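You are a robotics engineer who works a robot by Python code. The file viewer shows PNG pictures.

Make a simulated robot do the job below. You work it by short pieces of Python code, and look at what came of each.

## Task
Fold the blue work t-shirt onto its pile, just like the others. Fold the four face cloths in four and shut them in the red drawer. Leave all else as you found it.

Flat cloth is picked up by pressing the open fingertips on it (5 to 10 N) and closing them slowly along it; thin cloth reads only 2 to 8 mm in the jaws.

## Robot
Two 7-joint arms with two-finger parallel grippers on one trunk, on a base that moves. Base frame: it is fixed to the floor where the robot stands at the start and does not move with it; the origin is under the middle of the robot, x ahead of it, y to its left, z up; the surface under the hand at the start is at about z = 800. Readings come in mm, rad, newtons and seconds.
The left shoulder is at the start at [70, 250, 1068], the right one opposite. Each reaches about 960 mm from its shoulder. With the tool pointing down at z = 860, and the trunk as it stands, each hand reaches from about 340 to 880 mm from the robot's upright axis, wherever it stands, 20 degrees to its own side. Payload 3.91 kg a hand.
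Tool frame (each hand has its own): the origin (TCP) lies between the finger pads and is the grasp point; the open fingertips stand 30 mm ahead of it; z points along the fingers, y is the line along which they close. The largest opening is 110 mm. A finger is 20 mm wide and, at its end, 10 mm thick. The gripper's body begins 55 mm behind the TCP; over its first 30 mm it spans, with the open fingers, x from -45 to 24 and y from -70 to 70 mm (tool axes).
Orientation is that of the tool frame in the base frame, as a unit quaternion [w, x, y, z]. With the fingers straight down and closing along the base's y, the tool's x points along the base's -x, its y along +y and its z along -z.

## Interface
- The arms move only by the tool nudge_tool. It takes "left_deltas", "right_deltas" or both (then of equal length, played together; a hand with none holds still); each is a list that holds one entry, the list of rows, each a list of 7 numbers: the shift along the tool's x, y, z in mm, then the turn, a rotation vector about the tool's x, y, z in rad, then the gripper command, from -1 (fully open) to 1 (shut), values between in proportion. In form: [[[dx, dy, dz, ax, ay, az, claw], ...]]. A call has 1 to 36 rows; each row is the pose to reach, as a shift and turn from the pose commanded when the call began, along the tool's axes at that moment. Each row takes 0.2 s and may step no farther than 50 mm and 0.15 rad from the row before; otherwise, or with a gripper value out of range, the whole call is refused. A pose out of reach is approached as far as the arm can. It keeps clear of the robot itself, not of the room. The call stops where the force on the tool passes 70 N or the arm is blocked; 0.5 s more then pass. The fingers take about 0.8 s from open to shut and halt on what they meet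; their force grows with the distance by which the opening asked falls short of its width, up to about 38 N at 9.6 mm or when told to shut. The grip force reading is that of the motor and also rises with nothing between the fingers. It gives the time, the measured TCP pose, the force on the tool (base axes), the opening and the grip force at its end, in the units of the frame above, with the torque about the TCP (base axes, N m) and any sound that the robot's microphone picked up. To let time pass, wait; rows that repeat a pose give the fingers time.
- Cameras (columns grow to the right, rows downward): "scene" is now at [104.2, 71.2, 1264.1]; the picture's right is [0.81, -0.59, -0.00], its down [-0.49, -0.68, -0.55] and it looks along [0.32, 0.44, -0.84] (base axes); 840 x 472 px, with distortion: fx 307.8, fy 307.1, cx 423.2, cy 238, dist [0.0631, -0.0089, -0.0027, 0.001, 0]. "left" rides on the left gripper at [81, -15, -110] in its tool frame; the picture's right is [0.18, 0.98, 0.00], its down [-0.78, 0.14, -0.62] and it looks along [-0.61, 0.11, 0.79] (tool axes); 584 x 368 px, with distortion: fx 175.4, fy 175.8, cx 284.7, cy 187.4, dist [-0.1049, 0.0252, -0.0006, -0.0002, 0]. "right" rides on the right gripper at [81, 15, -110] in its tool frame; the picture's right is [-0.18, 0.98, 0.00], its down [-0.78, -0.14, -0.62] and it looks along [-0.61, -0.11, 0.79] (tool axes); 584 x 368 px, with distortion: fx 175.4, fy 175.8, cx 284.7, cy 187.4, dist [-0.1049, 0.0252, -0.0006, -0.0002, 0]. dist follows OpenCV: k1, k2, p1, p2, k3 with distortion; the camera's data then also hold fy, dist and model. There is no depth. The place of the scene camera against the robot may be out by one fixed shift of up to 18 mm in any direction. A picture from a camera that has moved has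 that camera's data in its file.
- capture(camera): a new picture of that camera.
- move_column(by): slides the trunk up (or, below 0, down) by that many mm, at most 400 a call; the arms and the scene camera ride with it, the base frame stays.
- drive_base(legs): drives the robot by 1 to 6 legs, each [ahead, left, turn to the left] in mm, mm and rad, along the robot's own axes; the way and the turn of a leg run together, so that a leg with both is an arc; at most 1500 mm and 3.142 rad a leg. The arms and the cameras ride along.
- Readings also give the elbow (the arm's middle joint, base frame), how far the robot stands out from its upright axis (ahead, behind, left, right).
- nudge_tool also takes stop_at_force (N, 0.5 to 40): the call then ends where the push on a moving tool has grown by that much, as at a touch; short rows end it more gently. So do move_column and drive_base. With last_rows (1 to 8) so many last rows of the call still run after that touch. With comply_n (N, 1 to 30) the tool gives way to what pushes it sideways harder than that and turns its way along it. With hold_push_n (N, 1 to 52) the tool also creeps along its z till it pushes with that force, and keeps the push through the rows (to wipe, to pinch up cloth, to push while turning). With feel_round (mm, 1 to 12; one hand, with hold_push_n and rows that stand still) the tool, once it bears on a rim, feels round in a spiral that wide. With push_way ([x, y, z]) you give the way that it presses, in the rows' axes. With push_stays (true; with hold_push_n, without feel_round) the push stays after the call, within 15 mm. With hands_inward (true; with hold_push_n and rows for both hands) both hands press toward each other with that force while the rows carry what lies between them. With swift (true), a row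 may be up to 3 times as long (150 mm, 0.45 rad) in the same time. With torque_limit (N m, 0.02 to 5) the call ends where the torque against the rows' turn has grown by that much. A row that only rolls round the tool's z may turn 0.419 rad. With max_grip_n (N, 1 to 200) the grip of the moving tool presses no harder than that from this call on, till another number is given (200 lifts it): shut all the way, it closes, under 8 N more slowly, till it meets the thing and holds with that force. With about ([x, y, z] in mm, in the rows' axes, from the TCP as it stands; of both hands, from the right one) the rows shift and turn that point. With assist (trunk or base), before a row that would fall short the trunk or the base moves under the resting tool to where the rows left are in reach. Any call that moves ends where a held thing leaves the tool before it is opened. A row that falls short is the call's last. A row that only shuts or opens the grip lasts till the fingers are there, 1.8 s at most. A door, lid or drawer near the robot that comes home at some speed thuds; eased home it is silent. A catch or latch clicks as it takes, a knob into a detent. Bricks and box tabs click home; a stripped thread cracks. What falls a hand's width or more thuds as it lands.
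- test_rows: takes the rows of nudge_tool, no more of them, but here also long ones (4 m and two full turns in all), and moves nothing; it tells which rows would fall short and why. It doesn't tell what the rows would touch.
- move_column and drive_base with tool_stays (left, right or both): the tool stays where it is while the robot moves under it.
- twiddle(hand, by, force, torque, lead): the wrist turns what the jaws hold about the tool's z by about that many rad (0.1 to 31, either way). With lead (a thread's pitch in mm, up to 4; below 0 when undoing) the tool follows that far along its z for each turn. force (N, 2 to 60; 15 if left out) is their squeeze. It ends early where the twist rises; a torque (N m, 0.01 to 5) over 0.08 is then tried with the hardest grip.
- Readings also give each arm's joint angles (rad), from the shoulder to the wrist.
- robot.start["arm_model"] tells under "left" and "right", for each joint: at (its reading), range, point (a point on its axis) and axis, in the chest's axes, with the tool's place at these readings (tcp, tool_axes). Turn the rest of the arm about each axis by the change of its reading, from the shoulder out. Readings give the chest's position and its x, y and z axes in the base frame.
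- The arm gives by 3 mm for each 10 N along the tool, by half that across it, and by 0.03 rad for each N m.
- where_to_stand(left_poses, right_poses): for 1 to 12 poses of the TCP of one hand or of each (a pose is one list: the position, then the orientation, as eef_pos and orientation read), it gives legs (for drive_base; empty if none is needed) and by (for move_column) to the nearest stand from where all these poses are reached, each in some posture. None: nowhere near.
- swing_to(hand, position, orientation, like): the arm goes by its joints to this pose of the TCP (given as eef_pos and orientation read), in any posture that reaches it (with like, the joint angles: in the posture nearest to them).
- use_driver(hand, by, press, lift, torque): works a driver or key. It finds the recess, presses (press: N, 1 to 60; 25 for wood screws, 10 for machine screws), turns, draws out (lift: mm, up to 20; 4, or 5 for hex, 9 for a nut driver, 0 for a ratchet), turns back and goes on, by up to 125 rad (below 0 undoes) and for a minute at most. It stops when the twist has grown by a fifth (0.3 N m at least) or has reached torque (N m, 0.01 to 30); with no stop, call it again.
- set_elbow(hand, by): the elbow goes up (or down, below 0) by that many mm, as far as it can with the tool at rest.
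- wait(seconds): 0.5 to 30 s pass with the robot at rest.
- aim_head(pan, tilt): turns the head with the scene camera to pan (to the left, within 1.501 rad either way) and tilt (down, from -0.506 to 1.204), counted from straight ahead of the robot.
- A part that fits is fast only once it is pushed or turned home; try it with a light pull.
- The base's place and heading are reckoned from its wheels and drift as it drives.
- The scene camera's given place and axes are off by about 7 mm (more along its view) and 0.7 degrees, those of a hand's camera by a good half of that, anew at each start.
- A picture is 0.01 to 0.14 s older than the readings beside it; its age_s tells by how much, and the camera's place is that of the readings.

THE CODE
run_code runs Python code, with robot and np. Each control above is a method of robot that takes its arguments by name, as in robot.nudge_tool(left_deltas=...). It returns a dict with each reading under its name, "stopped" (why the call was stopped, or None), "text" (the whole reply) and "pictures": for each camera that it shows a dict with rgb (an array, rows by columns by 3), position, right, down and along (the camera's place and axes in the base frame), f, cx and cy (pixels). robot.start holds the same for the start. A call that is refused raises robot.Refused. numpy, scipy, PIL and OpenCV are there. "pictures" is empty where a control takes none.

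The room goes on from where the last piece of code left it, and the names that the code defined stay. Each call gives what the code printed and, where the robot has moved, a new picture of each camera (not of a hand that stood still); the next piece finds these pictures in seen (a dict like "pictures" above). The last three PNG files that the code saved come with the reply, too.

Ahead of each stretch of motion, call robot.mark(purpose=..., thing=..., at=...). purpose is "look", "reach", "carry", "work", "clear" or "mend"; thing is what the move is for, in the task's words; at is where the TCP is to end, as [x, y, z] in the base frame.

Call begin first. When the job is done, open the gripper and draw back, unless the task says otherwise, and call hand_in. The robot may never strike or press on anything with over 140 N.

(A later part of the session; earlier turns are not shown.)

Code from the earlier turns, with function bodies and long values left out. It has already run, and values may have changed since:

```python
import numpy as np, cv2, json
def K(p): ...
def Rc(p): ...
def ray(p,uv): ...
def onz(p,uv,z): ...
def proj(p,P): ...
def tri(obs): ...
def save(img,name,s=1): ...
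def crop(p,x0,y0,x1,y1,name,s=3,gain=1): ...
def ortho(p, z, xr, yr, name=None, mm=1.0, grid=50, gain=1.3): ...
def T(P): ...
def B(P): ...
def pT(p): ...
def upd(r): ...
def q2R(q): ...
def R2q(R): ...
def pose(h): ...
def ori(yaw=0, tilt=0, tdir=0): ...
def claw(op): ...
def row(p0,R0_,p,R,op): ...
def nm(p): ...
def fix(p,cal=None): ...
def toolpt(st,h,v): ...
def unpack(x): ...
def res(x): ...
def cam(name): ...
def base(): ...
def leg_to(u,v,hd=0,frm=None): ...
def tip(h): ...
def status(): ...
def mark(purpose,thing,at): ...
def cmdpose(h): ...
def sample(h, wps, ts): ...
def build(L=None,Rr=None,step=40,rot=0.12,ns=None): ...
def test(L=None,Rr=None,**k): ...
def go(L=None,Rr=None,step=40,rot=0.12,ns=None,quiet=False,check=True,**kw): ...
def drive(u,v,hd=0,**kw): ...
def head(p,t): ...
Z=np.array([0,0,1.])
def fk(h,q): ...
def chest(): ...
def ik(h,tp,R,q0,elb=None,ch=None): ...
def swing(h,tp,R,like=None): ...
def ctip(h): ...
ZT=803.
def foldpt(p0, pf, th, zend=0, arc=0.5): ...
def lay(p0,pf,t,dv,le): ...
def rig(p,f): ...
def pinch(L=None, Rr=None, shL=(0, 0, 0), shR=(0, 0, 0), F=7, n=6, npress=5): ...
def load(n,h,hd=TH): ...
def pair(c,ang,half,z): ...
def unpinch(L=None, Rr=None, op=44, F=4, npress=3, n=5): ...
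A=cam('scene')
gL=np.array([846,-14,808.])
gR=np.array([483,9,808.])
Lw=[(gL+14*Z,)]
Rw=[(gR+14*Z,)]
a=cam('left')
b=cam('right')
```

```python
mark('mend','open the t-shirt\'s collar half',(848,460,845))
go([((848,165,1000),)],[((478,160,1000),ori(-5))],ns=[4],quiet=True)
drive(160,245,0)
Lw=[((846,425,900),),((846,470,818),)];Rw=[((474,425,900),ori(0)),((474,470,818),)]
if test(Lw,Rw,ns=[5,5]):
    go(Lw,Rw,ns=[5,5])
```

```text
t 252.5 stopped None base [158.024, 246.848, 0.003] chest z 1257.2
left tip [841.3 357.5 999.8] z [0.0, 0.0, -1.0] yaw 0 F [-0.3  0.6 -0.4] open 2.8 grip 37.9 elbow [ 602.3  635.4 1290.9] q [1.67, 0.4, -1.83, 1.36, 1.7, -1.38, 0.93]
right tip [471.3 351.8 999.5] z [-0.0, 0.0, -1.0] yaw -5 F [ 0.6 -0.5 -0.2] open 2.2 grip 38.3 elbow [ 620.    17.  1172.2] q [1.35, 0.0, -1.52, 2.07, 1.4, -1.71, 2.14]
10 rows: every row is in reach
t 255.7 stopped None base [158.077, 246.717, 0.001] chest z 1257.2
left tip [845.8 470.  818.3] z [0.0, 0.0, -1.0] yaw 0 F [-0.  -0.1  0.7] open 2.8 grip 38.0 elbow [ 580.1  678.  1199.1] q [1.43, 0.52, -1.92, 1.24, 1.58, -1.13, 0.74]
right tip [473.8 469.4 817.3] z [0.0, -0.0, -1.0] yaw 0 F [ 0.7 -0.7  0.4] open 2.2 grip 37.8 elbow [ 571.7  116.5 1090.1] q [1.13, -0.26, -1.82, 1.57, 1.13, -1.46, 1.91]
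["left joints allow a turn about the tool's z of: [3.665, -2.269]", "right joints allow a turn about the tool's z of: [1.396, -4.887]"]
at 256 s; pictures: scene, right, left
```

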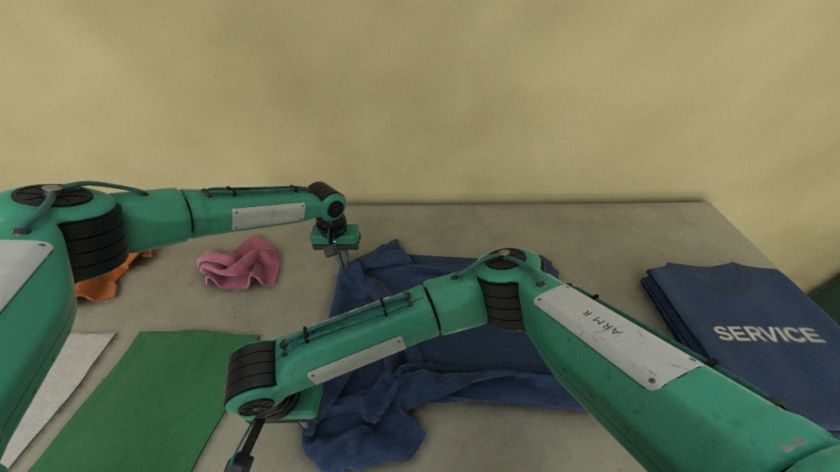

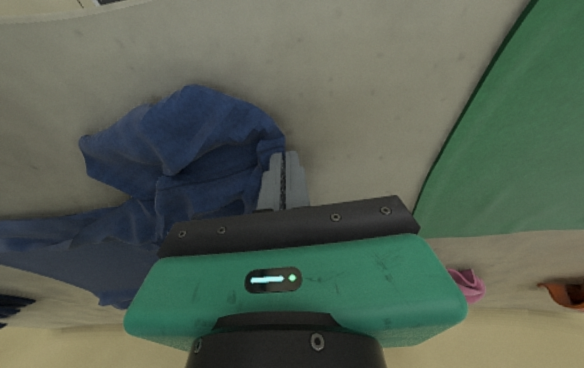

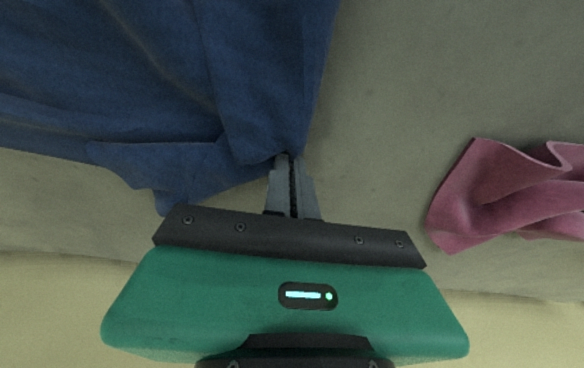

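```python
mark('clear','the opened t-shirt',(800,640,980))
go([((846,478,818),None,10),((846,490,820),None,50),((846,510,880),),((760,680,960),)],[((474,477,817),None,10),((474,489,819),None,50),((476,490,880),),((480,-150,980),)],ns=[1,3,3,16])
A=cam('scene');ortho(A,ZT+5,(380,1100),(-300,700),'o1.png',mm=.75,gain=2)
```

```text
Traceback (most recent call last):
  File "code71", line 3, in <module>
    go([((846,478,818),None,10),((846,490,820),None,50),((846,510,880),),((760,680,960),)],[((474,477,817),None,10),((474,489,819),None,50),((476,490,880),),((480,-150,980),)],ns=[1,3,3,16])
    ~~^^^^^^^^^^^^^^^^^^^^^^^^^^^^^^^^^^^^^^^^^^^^^^^^^^^^^^^^^^^^^^^^^^^^^^^^^^^^^^^^^^^^^^^^^^^^^^^^^^^^^^^^^^^^^^^^^^^^^^^^^^^^^^^^^^^^^^^^^^^^^^^^^^^^^^^^^^^^^^^^^^^^^^^^^^^^^^^^^^^^^^^^
  File "code13", line 71, in go
    if 'fall short' in t: raise Exception(t)
                          ^^^^^^^^^^^^^^^^^^
Exception: right hand would fall short: row 27, 28, 29, 30, 31, 32 (row 27: joint 4 at its end (1 is at the shoulder); short by 28.0 mm and 0.0 rad; another posture of the arm reaches the last pose; with assist the robot looks for a place from which the rows are in reach)
at 256 s; pictures: scene
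```

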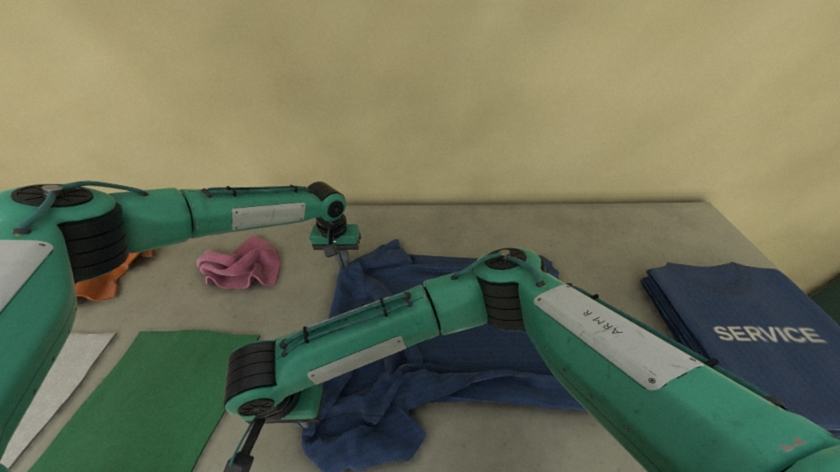

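```python
go([((846,478,818),None,10),((846,490,820),None,50),((846,510,880),),((800,600,940),),((760,680,960),)],[((474,477,817),None,10),((474,489,819),None,50),((480,485,880),),((560,200,940),),((560,-200,960),)],ns=[1,3,3,8,10])
A=cam('scene');ortho(A,ZT+5,(380,1100),(-300,700),'o1.png',mm=.75,gain=2)
```

```text
t 263.8 stopped None base [158.077, 246.717, 0.001] chest z 1256.5
left tip [760.2 679.  960.1] z [-0.0, 0.0, -1.0] yaw 0 F [-0.1  0.4  0.3] open 50.1 grip 0.1 elbow [ 435.1  838.8 1273. ] q [1.68, 1.07, -1.92, 1.6, 1.61, -1.32, 0.52]
right tip [ 560.5 -199.9  959.3] z [0.0, 0.0, -1.0] yaw 0 F [ 0.6 -0.3  0.1] open 50.1 grip 0.0 elbow [ 255.5 -403.7 1251. ] q [1.32, 1.56, -1.54, 2.19, 1.43, -1.38, 0.65]
["left joints allow a turn about the tool's z of: [3.491, -2.443]", "right joints allow a turn about the tool's z of: [2.269, -3.665]"]
at 264 s; pictures: scene, right, left, o1.png
```

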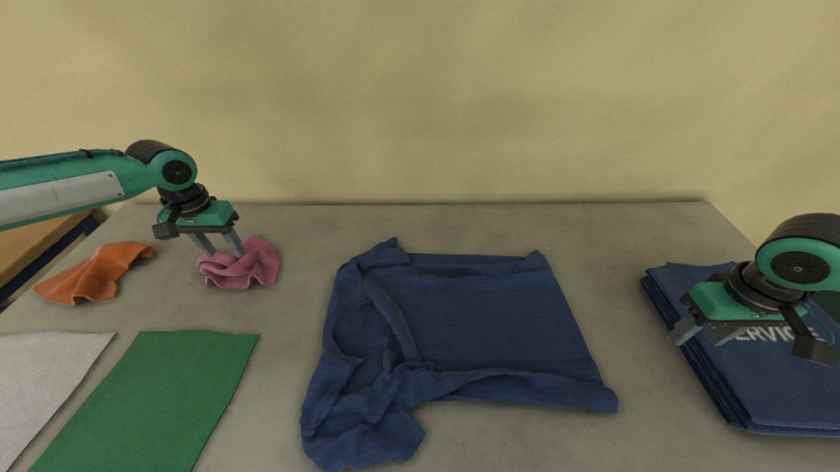

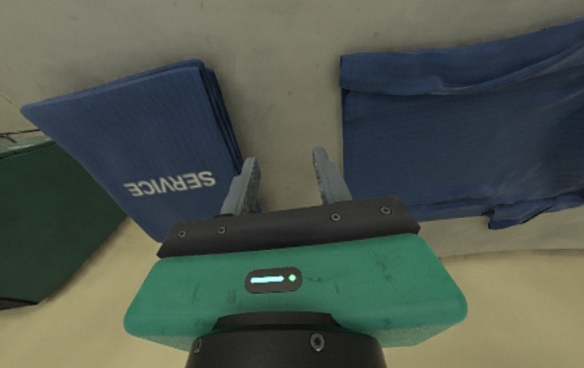

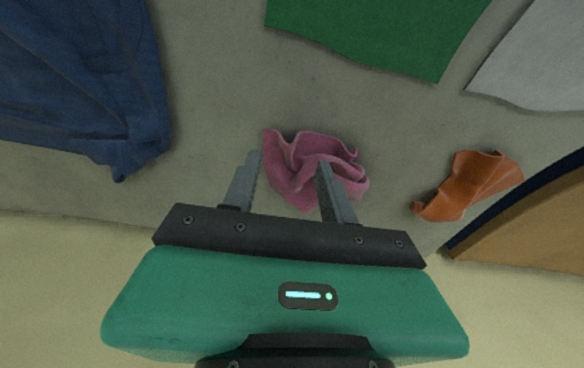

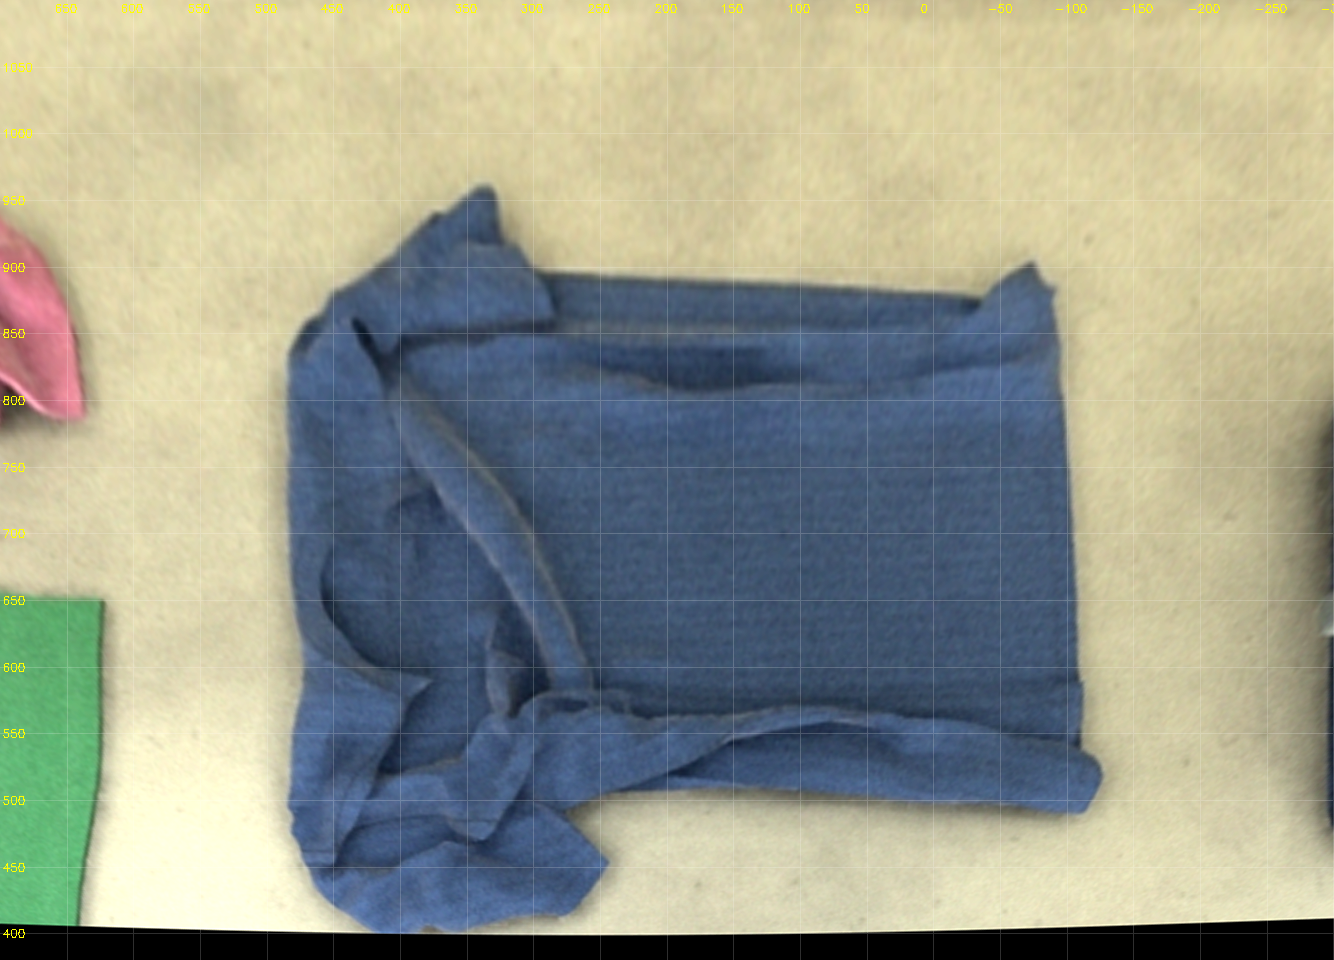

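```python
b=cam('right');ortho(b,ZT+6,(440,940),(-200,200),'o1.png',mm=.5,gain=2.5)
crop(A,480,240,640,430,'c1.png',6,2.5)
crop(b,330,30,470,130,'c2.png',8,2.6)
```

```text
at 264 s; pictures: o1.png, c1.png, c2.png
```

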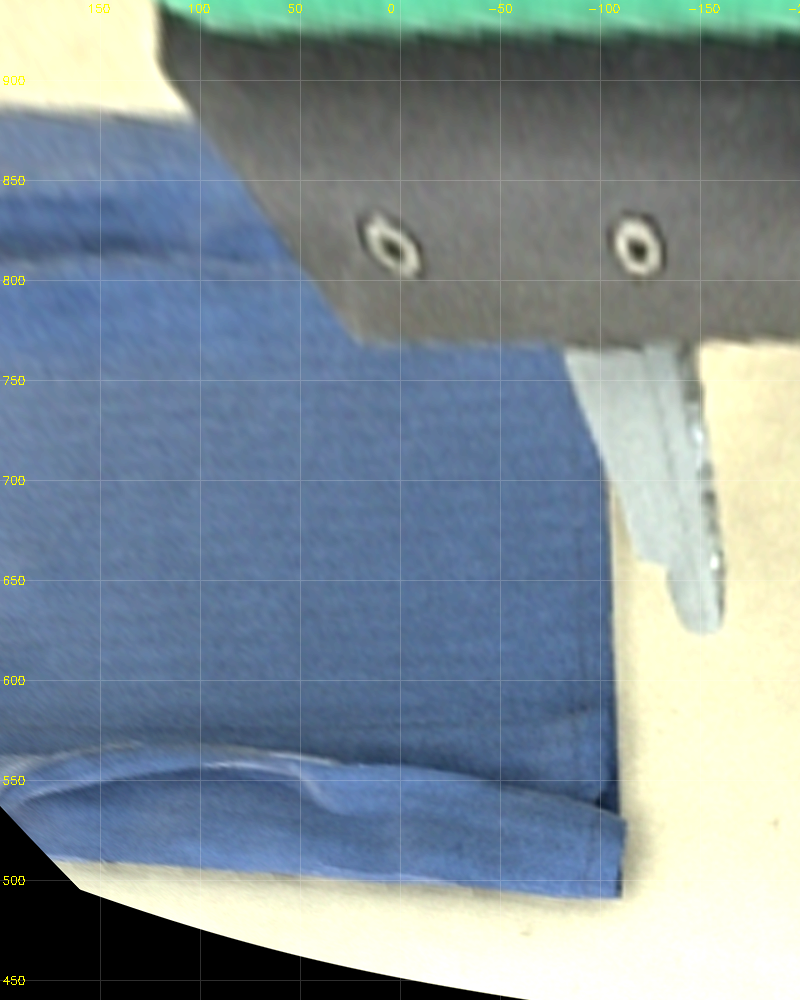

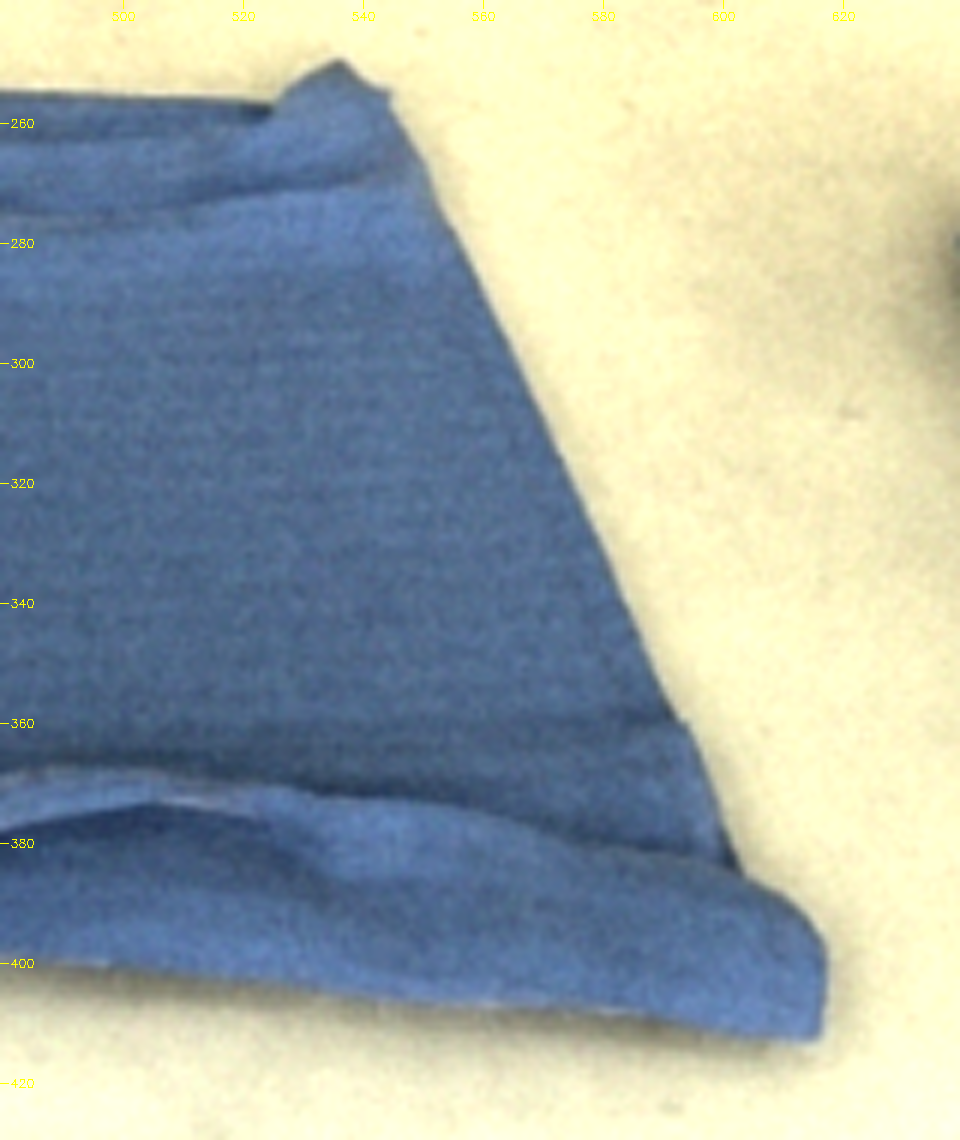

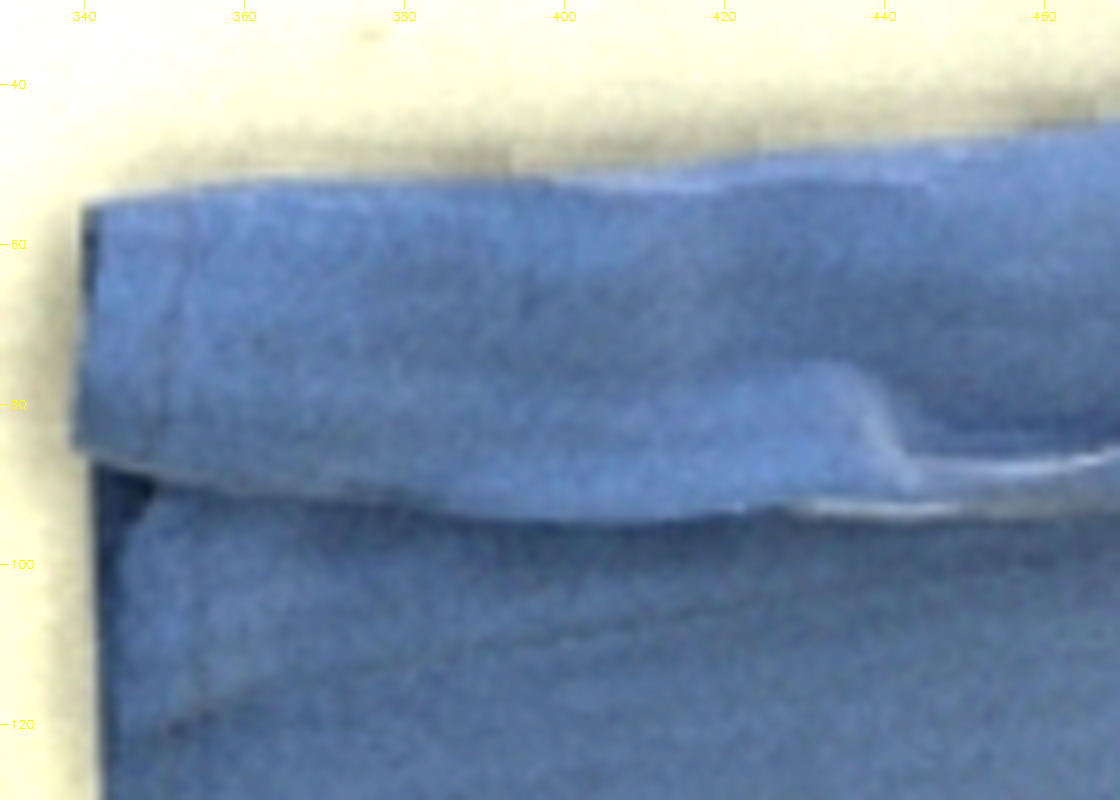

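```python
mark('mend','hang the t-shirt by its hem to flatten it',(865,-68,840))
drive(185,-15,0)
gL=np.array([862,-70,806.]);gR=np.array([563,-88,807.])
Lw=[(gL+[0,40,90],ori(-80),34),(gL+30*Z,ori(-88),34)];Rw=[(gR+[0,-20,90],ori(80),30),(gR+34*Z,ori(90),30)]
if test(Lw,Rw,ns=[12,3]):
    go(Lw,Rw,ns=[12,3])
    a=cam('left');b=cam('right')
    i1=ortho(a,ZT+4,(740,990),(-190,60),mm=.4,gain=2.2);i2=ortho(b,ZT+4,(440,690),(-210,40),mm=.4,gain=2.2)
    save(np.hstack([i1,i2]),'o2.png')
```

```text
t 266.1 stopped None base [186.343, -15.536, 0.004] chest z 1256.6
left tip [788.3 415.8 959.8] z [-0.0, 0.0, -1.0] yaw 0 F [-0.   0.4  0.3] open 50.1 grip 0.1 elbow [ 463.4  576.4 1273. ] q [1.68, 1.07, -1.92, 1.6, 1.61, -1.32, 0.52]
right tip [ 587.8 -462.9  958.9] z [0.0, 0.0, -1.0] yaw 0 F [ 0.3 -0.5  0.3] open 50.1 grip 0.0 elbow [ 282.1 -665.2 1251. ] q [1.32, 1.56, -1.54, 2.19, 1.43, -1.38, 0.65]
17 rows: every row is in reach
t 270.4 stopped None base [186.382, -15.444, 0.004] chest z 1257.0
left tip [862.1 -70.  836.9] z [-0.0, -0.0, -1.0] yaw -88 F [-0.3  0.8  0.2] open 34.2 grip 0.1 elbow [ 648.9  212.2 1182.1] q [1.4, -0.01, -1.86, 0.96, 1.59, -1.23, -0.55]
right tip [563.2 -87.6 840.5] z [-0.0, -0.0, -1.0] yaw 90 F [ 0.6 -0.5  0.5] open 31.1 grip 0.1 elbow [ 587.6 -449.8 1126.9] q [1.21, 0.53, -1.79, 2.15, 1.08, -1.43, 0.13]
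["left joints allow a turn about the tool's z of: [2.443, -3.491]", "right joints allow a turn about the tool's z of: [3.316, -3.491]"]
at 270 s; pictures: scene, right, left, o2.png
```

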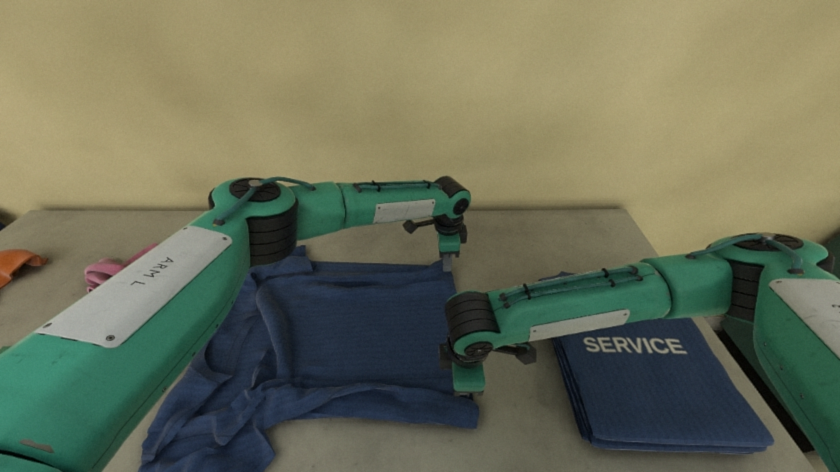

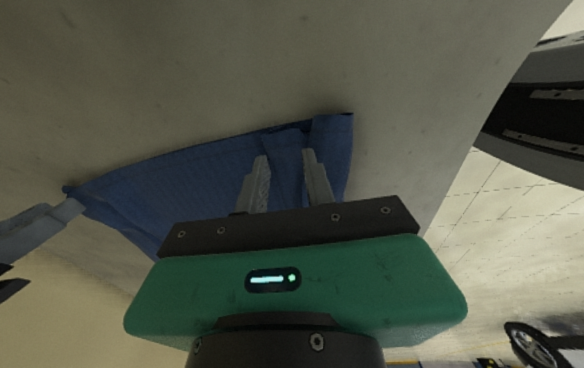

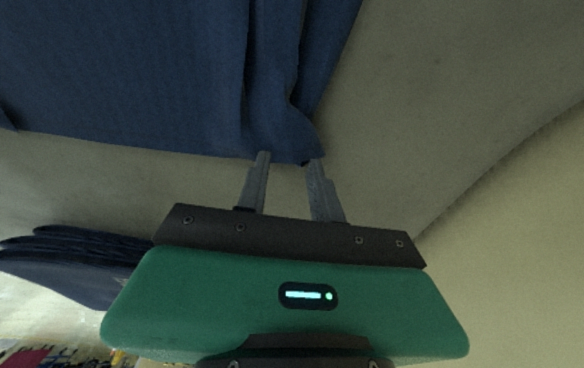

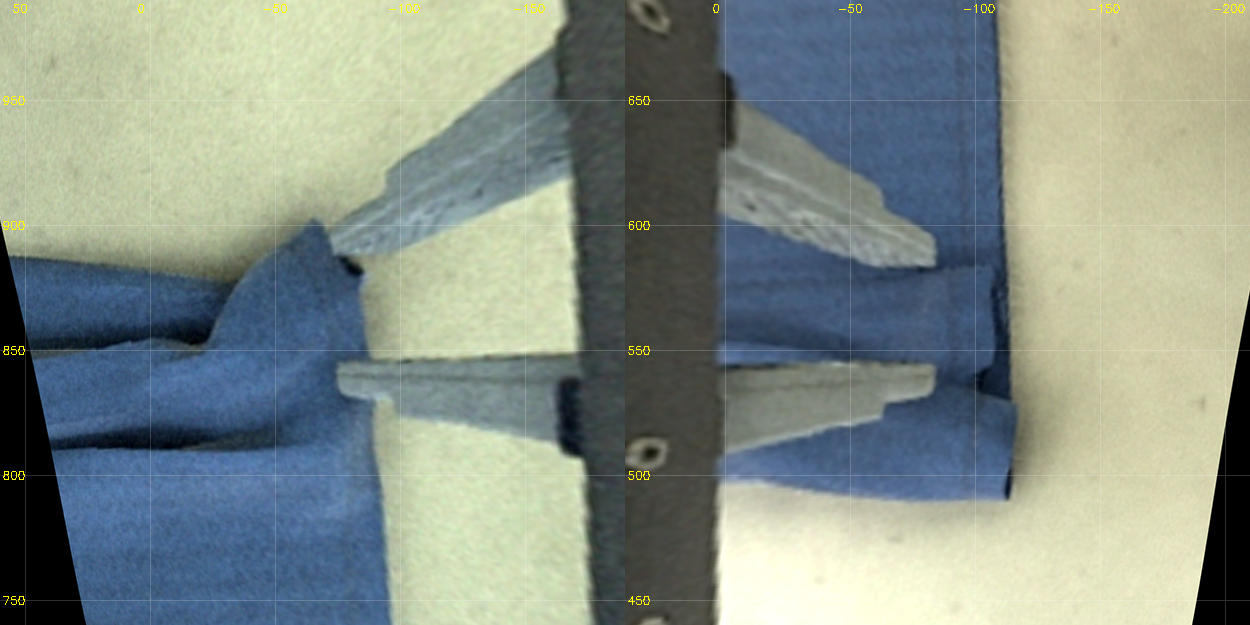

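```python
go([((868,-66,818),None,32)],[((560,-93,818),None,31)],ns=[3],quiet=True)
tl,tr=ctip('left')-3*Z,ctip('right')-3*Z
go([(tl,),(tl,),(tl+[2,0,0],None,0),(None,),(None,)],[(tr,),(tr,),(tr,),(tr+[-15,0,0],None,0),(None,)],ns=[1,5,5,6,2],hold_push_n=6)
a=cam('left');b=cam('right')
save(np.hstack([a['rgb'][80:240,200:380],b['rgb'][80:240,200:380]]).astype(float).clip(0,140)*1.8,'o1.png',4)
```

```text
t 281.2 stopped None base [186.382, -15.444, 0.004] chest z 1256.9
left tip [870.2 -65.5 806.4] z [0.0, -0.0, -1.0] yaw -88 F [-0.6 -0.1  5.3] open 8.4 grip 5.0 elbow [ 643.   200.4 1159. ] q [1.34, -0.04, -1.85, 0.86, 1.56, -1.21, -0.61]
right tip [545.9 -93.2 807.1] z [0.01, 0.0, -1.0] yaw 90 F [2.6 0.8 6.4] open 2.2 grip 34.9 elbow [ 576.  -453.7 1104.9] q [1.14, 0.54, -1.83, 2.15, 0.98, -1.39, 0.14]
["left joints allow a turn about the tool's z of: [2.269, -3.491]", "right joints allow a turn about the tool's z of: [3.491, -3.491]"]
at 281 s; pictures: scene, right, left, o1.png
```

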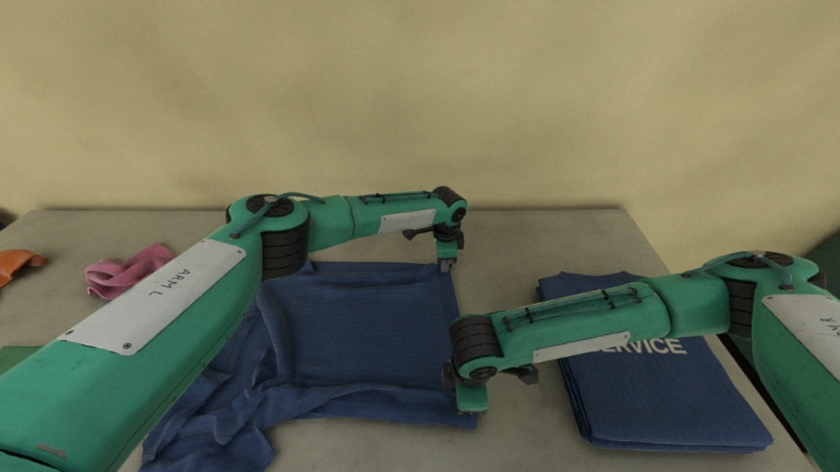

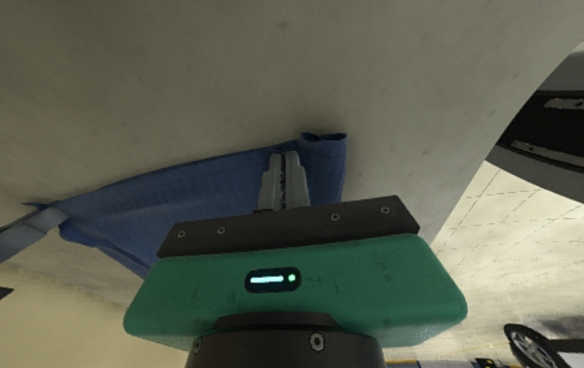

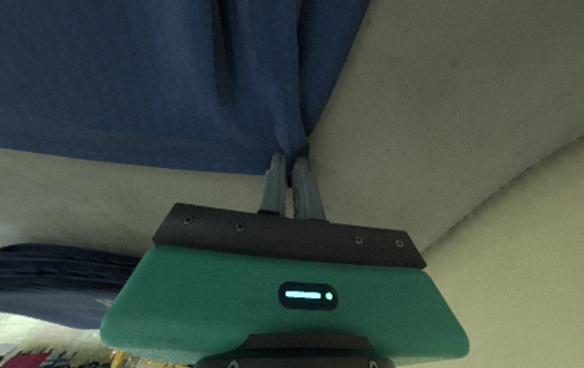

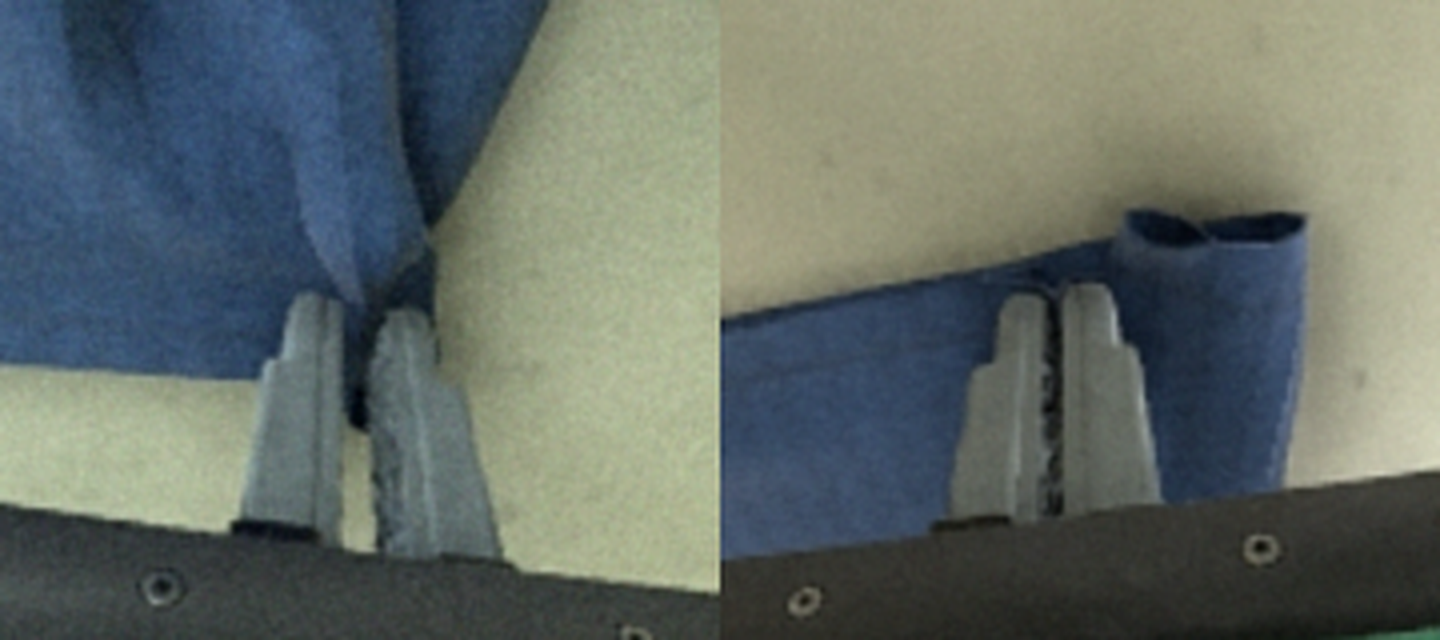

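```python
go([((872,-62,840),),((885,-20,930),),((900,40,1050),ori(-90,8,0))],[((538,-90,845),),((505,-30,930),),((490,40,1050),ori(90,8,180))],ns=[3,5,6])
```

```text
t 284.6 stopped None base [186.382, -15.444, 0.004] chest z 1257.0
left tip [ 898.7   42.2 1049.5] z [0.14, -0.0, -0.99] yaw -90 F [-4.8  0.6 -0.2] open 8.1 grip 4.4 elbow [ 640.4  336.2 1303.1] q [1.7, 0.3, -1.74, 1.3, 1.61, -1.4, -0.58]
right tip [ 491.8   42.5 1050.6] z [-0.14, -0.0, -0.99] yaw 90 F [ 5.5 -0.5  0.6] open 2.2 grip 34.7 elbow [ 652.1 -293.8 1195.1] q [1.4, 0.12, -1.41, 2.14, 1.64, -1.72, 0.46]
["left joints allow a turn about the tool's z of: [2.269, -3.491]", "right joints allow a turn about the tool's z of: [2.618, -3.316]"]
at 285 s; pictures: scene, right, left
```

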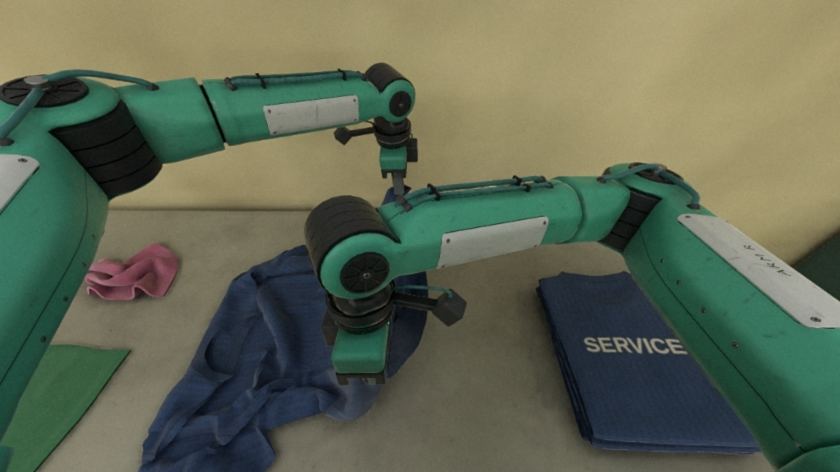

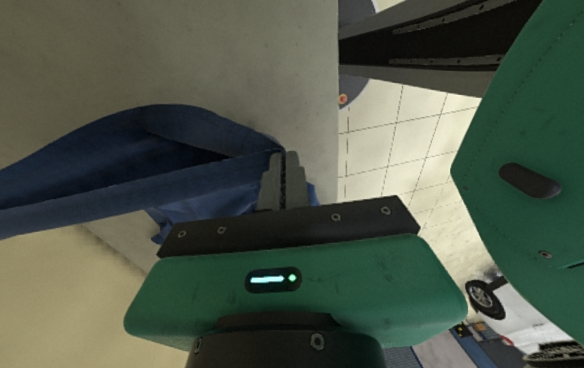

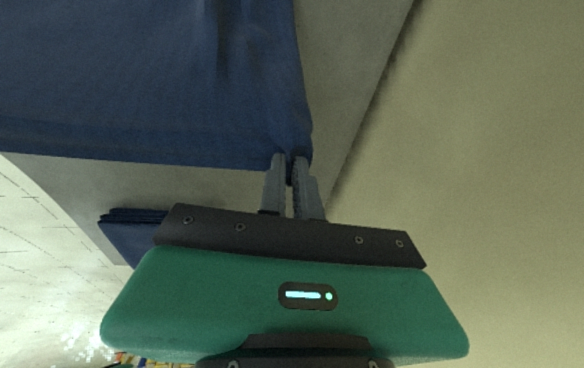

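```python
RL_=ori(-90,14,0);RR_=ori(90,10,180)
Lw=[((900,70,1100),ori(-90,10,0)),((912,170,1305),RL_)];Rw=[((509,70,1100),RR_),((522,170,1305),RR_)]
if test(Lw,Rw,ns=[3,8]):
    go(Lw,Rw,ns=[3,8])
    upd(robot.move_column(by=240));status()
```

```text
11 rows: every row is in reach
t 289.3 stopped None base [186.382, -15.444, 0.004] chest z 1256.9
left tip [ 910.3  171.5 1306. ] z [0.24, 0.0, -0.97] yaw -90 F [-2.8  1.  -0.1] open 4.2 grip 31.6 elbow [ 583.8  401.  1415. ] q [2.02, 0.48, -1.63, 1.22, 1.72, -1.67, -0.83]
right tip [ 520.8  171.4 1304.2] z [-0.18, -0.0, -0.98] yaw 90 F [ 3.2 -0.4 -0.2] open 2.2 grip 35.0 elbow [ 608.4 -186.2 1431.1] q [2.02, -0.15, -1.28, 1.5, 2.18, -1.76, 0.23]
["left joints allow a turn about the tool's z of: [2.094, -3.84]", "right joints allow a turn about the tool's z of: [3.142, -3.316]"]
t 293.0 stopped None base [186.382, -15.444, 0.004] chest z 1497.1
left tip [ 912.5  171.7 1543.7] z [0.24, 0.0, -0.97] yaw -90 F [-2.9  0.6 -0.4] open 4.2 grip 31.7 elbow [ 583.5  402.1 1655. ] q [2.02, 0.48, -1.63, 1.22, 1.73, -1.66, -0.83]
right tip [ 522.8  171.3 1542.8] z [-0.18, 0.0, -0.98] yaw 90 F [ 3.3 -0.3  0. ] open 2.2 grip 34.8 elbow [ 608.6 -185.6 1671.1] q [2.01, -0.15, -1.28, 1.51, 2.18, -1.76, 0.24]
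at 293 s; pictures: scene, right, left
```

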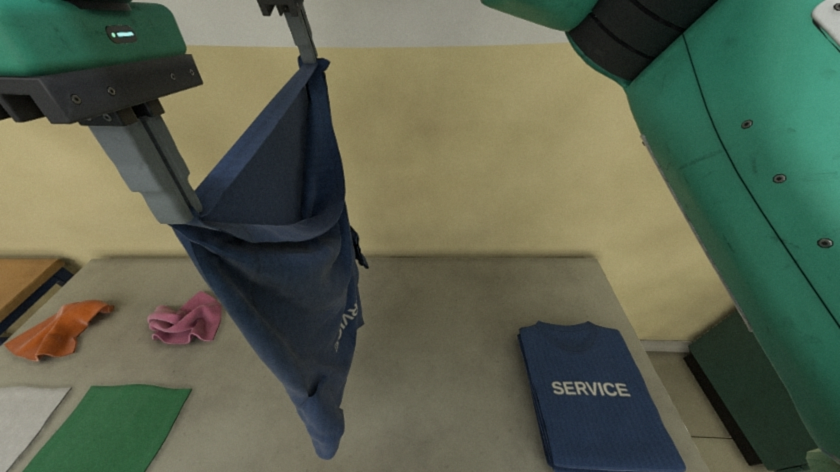

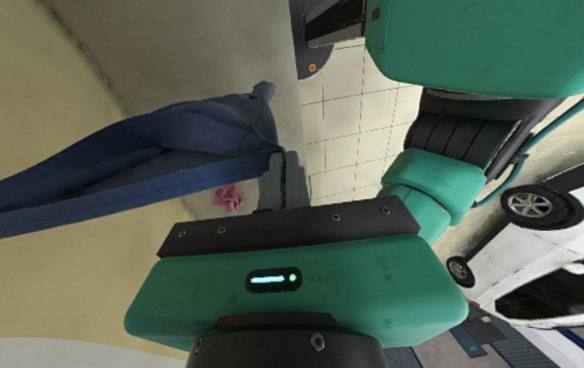

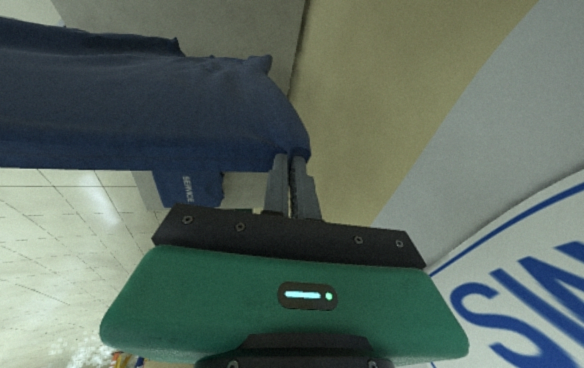

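```python
mark('mend','lay the t-shirt flat again',(912,300,1290))
drive(186,385,0)
A=cam('scene');a=cam('left');b=cam('right')
pts=[(545,1505),(470,1440),(380,1350),(300,1265)]
Lw=[((911,v,z),) for v,z in pts];Rw=[((524,v,z),) for v,z in pts]
print(test(Lw,Rw,ns=[4,4,5,5]))
```

```text
t 296.1 stopped None base [186.56, 387.48, -0.001] chest z 1497.0
left tip [ 911.2  574.3 1544.8] z [0.24, -0.0, -0.97] yaw -90 F [-2.6  1.  -0.2] open 4.2 grip 32.2 elbow [ 584.5  802.3 1656. ] q [2.02, 0.48, -1.63, 1.22, 1.73, -1.66, -0.83]
right tip [ 522.1  575.7 1543.1] z [-0.17, -0.0, -0.98] yaw 90 F [ 3.5 -0.2  0.1] open 2.2 grip 34.8 elbow [ 608.   212.9 1670.9] q [2.01, -0.14, -1.28, 1.52, 2.18, -1.76, 0.24]
18 rows: every row is in reach
True
at 297 s; pictures: scene, right, left
```

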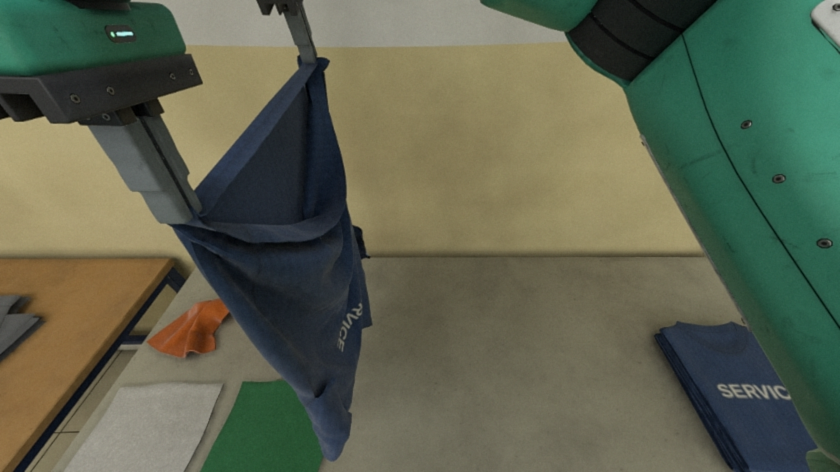

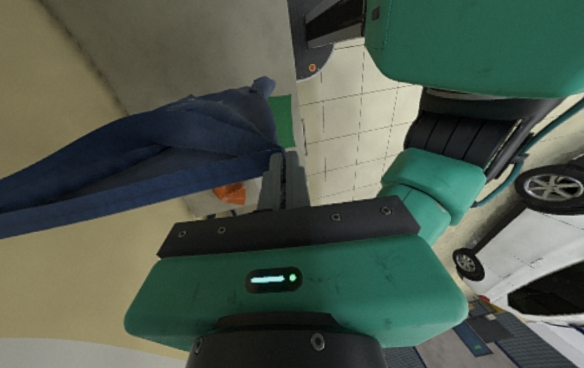

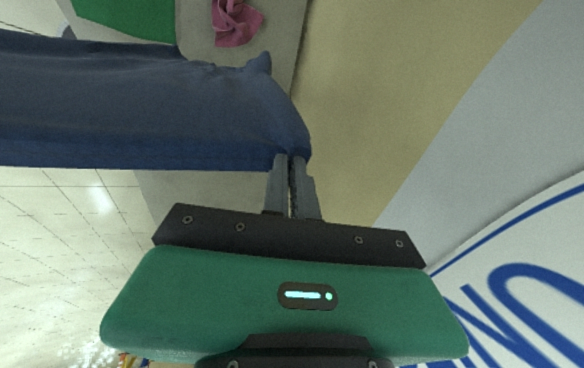

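```python
pts=[(540,1535),(470,1465),(380,1375),(300,1295)]
Lw=[((911,v,z),) for v,z in pts];Rw=[((524,v,z),) for v,z in pts]
go(Lw,Rw,ns=[3,4,5,5],quiet=True)
drive(186,55,0,tool_stays='both')
upd(robot.move_column(by=-200,tool_stays='both'));status()
```

```text
t 312.0 stopped None base [190.963, 55.311, 0.008] chest z 1498.1
left tip [ 911.1  297.5 1294.3] z [0.24, 0.0, -0.97] yaw -90 F [-2.6  0.7 -0.2] open 4.2 grip 31.5 elbow [ 577.9  541.2 1547. ] q [1.74, 0.68, -1.79, 1.49, 1.53, -1.3, -0.74]
right tip [ 524.4  297.4 1294.4] z [-0.18, -0.0, -0.98] yaw 90 F [ 3.3 -0.5  0.3] open 2.2 grip 34.7 elbow [ 639.   -67.  1511.9] q [1.6, -0.27, -1.56, 1.57, 1.77, -1.53, 0.28]
t 315.8 stopped None base [190.963, 55.311, 0.008] chest z 1299.0
left tip [ 910.8  297.1 1295.8] z [0.23, -0.0, -0.97] yaw -90 F [-2.4  0.7  0. ] open 4.2 grip 31.9 elbow [ 570.   519.8 1432. ] q [1.98, 0.61, -1.68, 1.33, 1.71, -1.59, -0.86]
right tip [ 525.1  297.  1294.9] z [-0.18, 0.0, -0.98] yaw 90 F [ 3.3 -0.6  0.5] open 2.2 grip 34.4 elbow [ 617.8  -58.  1417. ] q [1.87, -0.3, -1.26, 1.42, 2.0, -1.78, 0.26]
at 316 s; pictures: scene, right, left
```

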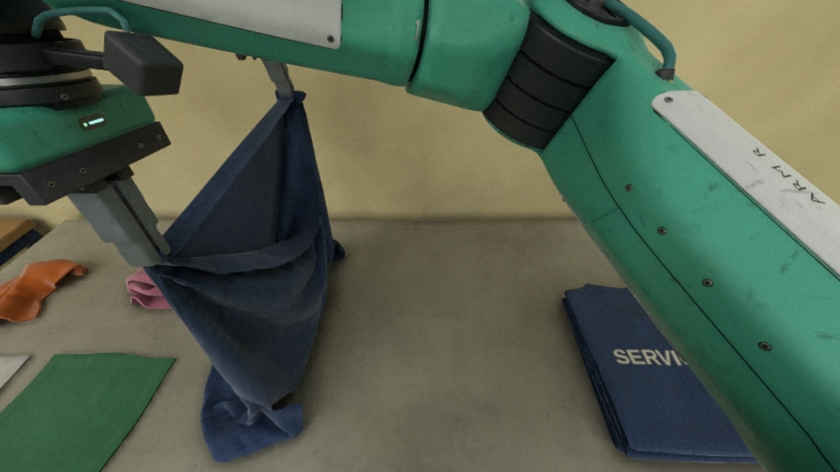

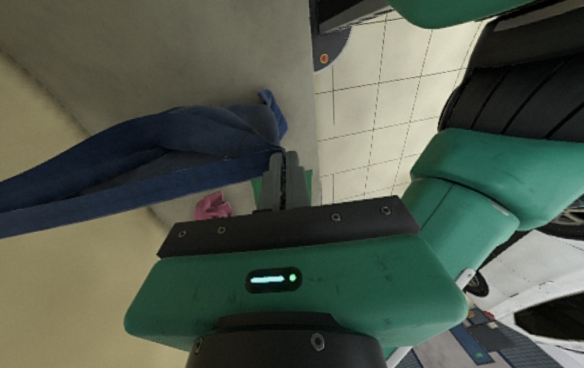

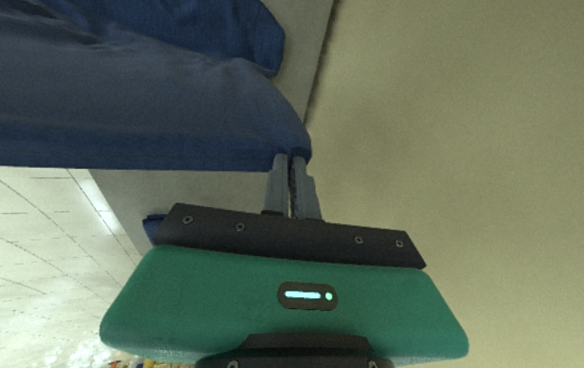

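```python
pts=[(200,1205),(100,1110),(0,1010)]
Lw=[((911,v,z),) for v,z in pts];Rw=[((524,v,z),) for v,z in pts]
if test(Lw,Rw,ns=[5,5,5]):
    go(Lw,Rw,ns=[5,5,5])
    b=cam('right');save(np.clip(b['rgb']*2.,0,255),'r.png',2)
```

```text
15 rows: every row is in reach
t 319.8 stopped None base [190.963, 55.311, 0.008] chest z 1297.7
left tip [ 912.4   -2.9 1007.8] z [0.23, 0.01, -0.97] yaw -90 F [-2.6  0.7 -0.2] open 4.2 grip 31.8 elbow [ 659.4  304.  1301.9] q [1.59, 0.04, -1.82, 1.12, 1.48, -1.25, -0.45]
right tip [ 522.4   -4.7 1009.6] z [-0.17, 0.0, -0.98] yaw 90 F [ 3.6 -0.7  0.6] open 2.2 grip 34.0 elbow [ 619.3 -366.6 1255.2] q [1.46, 0.5, -1.68, 2.28, 1.55, -1.47, 0.22]
["left joints allow a turn about the tool's z of: [2.443, -3.491]", "right joints allow a turn about the tool's z of: [2.793, -3.142]"]
at 320 s; pictures: scene, right, left, r.png
```

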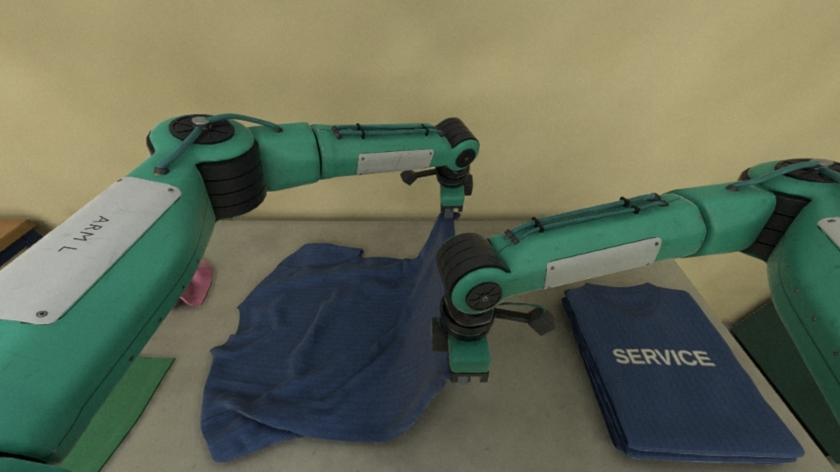

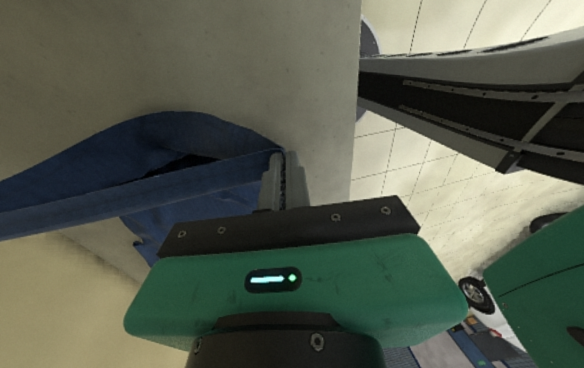

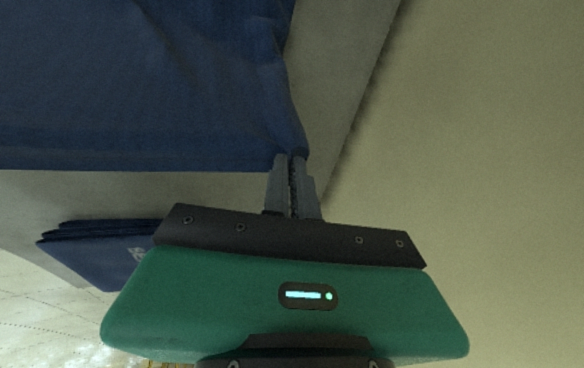

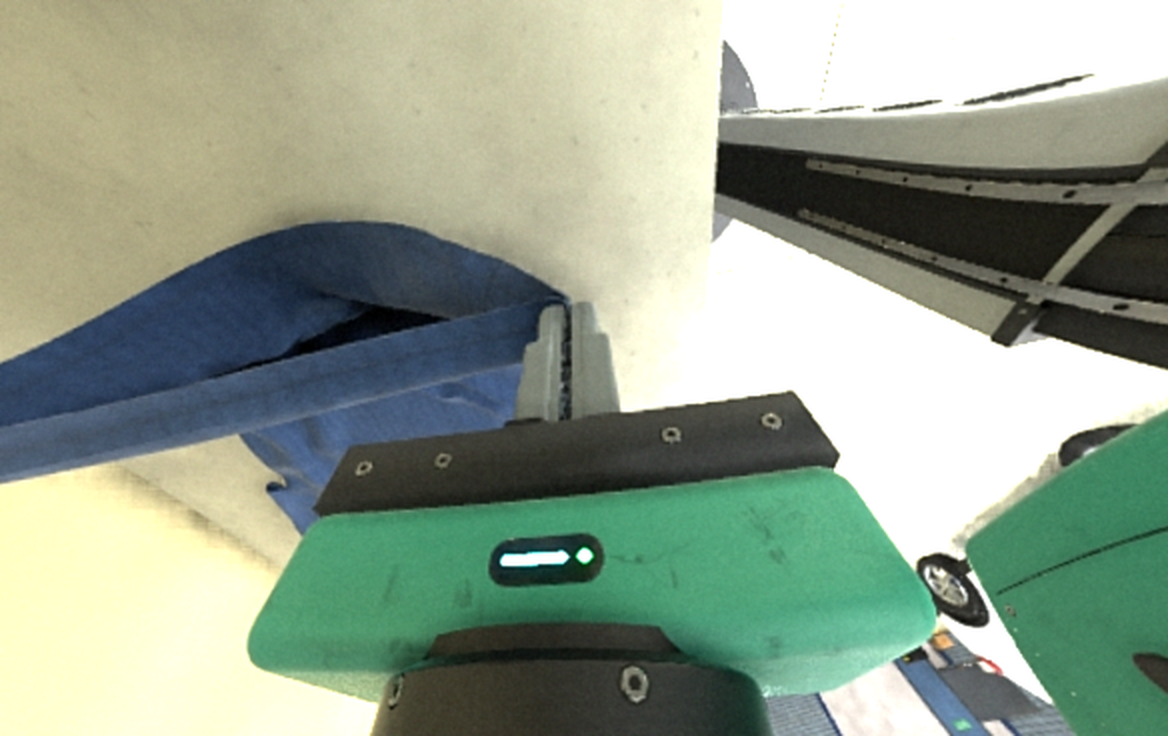

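```python
go([((911,-45,935),)],[((524,-45,935),)],ns=[4],quiet=True)
drive(191,-45,0)
Lw=[((911,-160,860),ori(-90,6,0)),((911,-170,815),ori(-90,2,0))];Rw=[((524,-160,860),ori(90,3,180)),((524,-170,815),ori(90))]
if test(Lw,Rw,ns=[4,3]):
    go(Lw,Rw,ns=[4,3])
```

```text
t 324.1 stopped None base [189.89, -44.256, -0.001] chest z 1298.6
left tip [ 910.8 -148.8  935.3] z [0.23, 0.0, -0.97] yaw -90 F [-2.3  0.8  0.2] open 4.2 grip 32.0 elbow [ 654.5  147.7 1250.9] q [1.46, -0.09, -1.84, 0.94, 1.42, -1.18, -0.47]
right tip [ 523.3 -145.8  936. ] z [-0.18, 0.0, -0.98] yaw 89 F [ 3.1 -0.3  0.5] open 2.2 grip 34.4 elbow [ 587.9 -508.6 1219.9] q [1.35, 0.6, -1.81, 2.26, 1.36, -1.39, 0.12]
7 rows: left hand would fall short: row 6, 7 (row 6: the arm would meet the robot's body; short by 10.0 mm and 0.017 rad; the last pose is in reach with the trunk moved by -100.0 mm; with assist the robot looks for a place from which the rows are in reach)
at 324 s; pictures: scene, right, left
```

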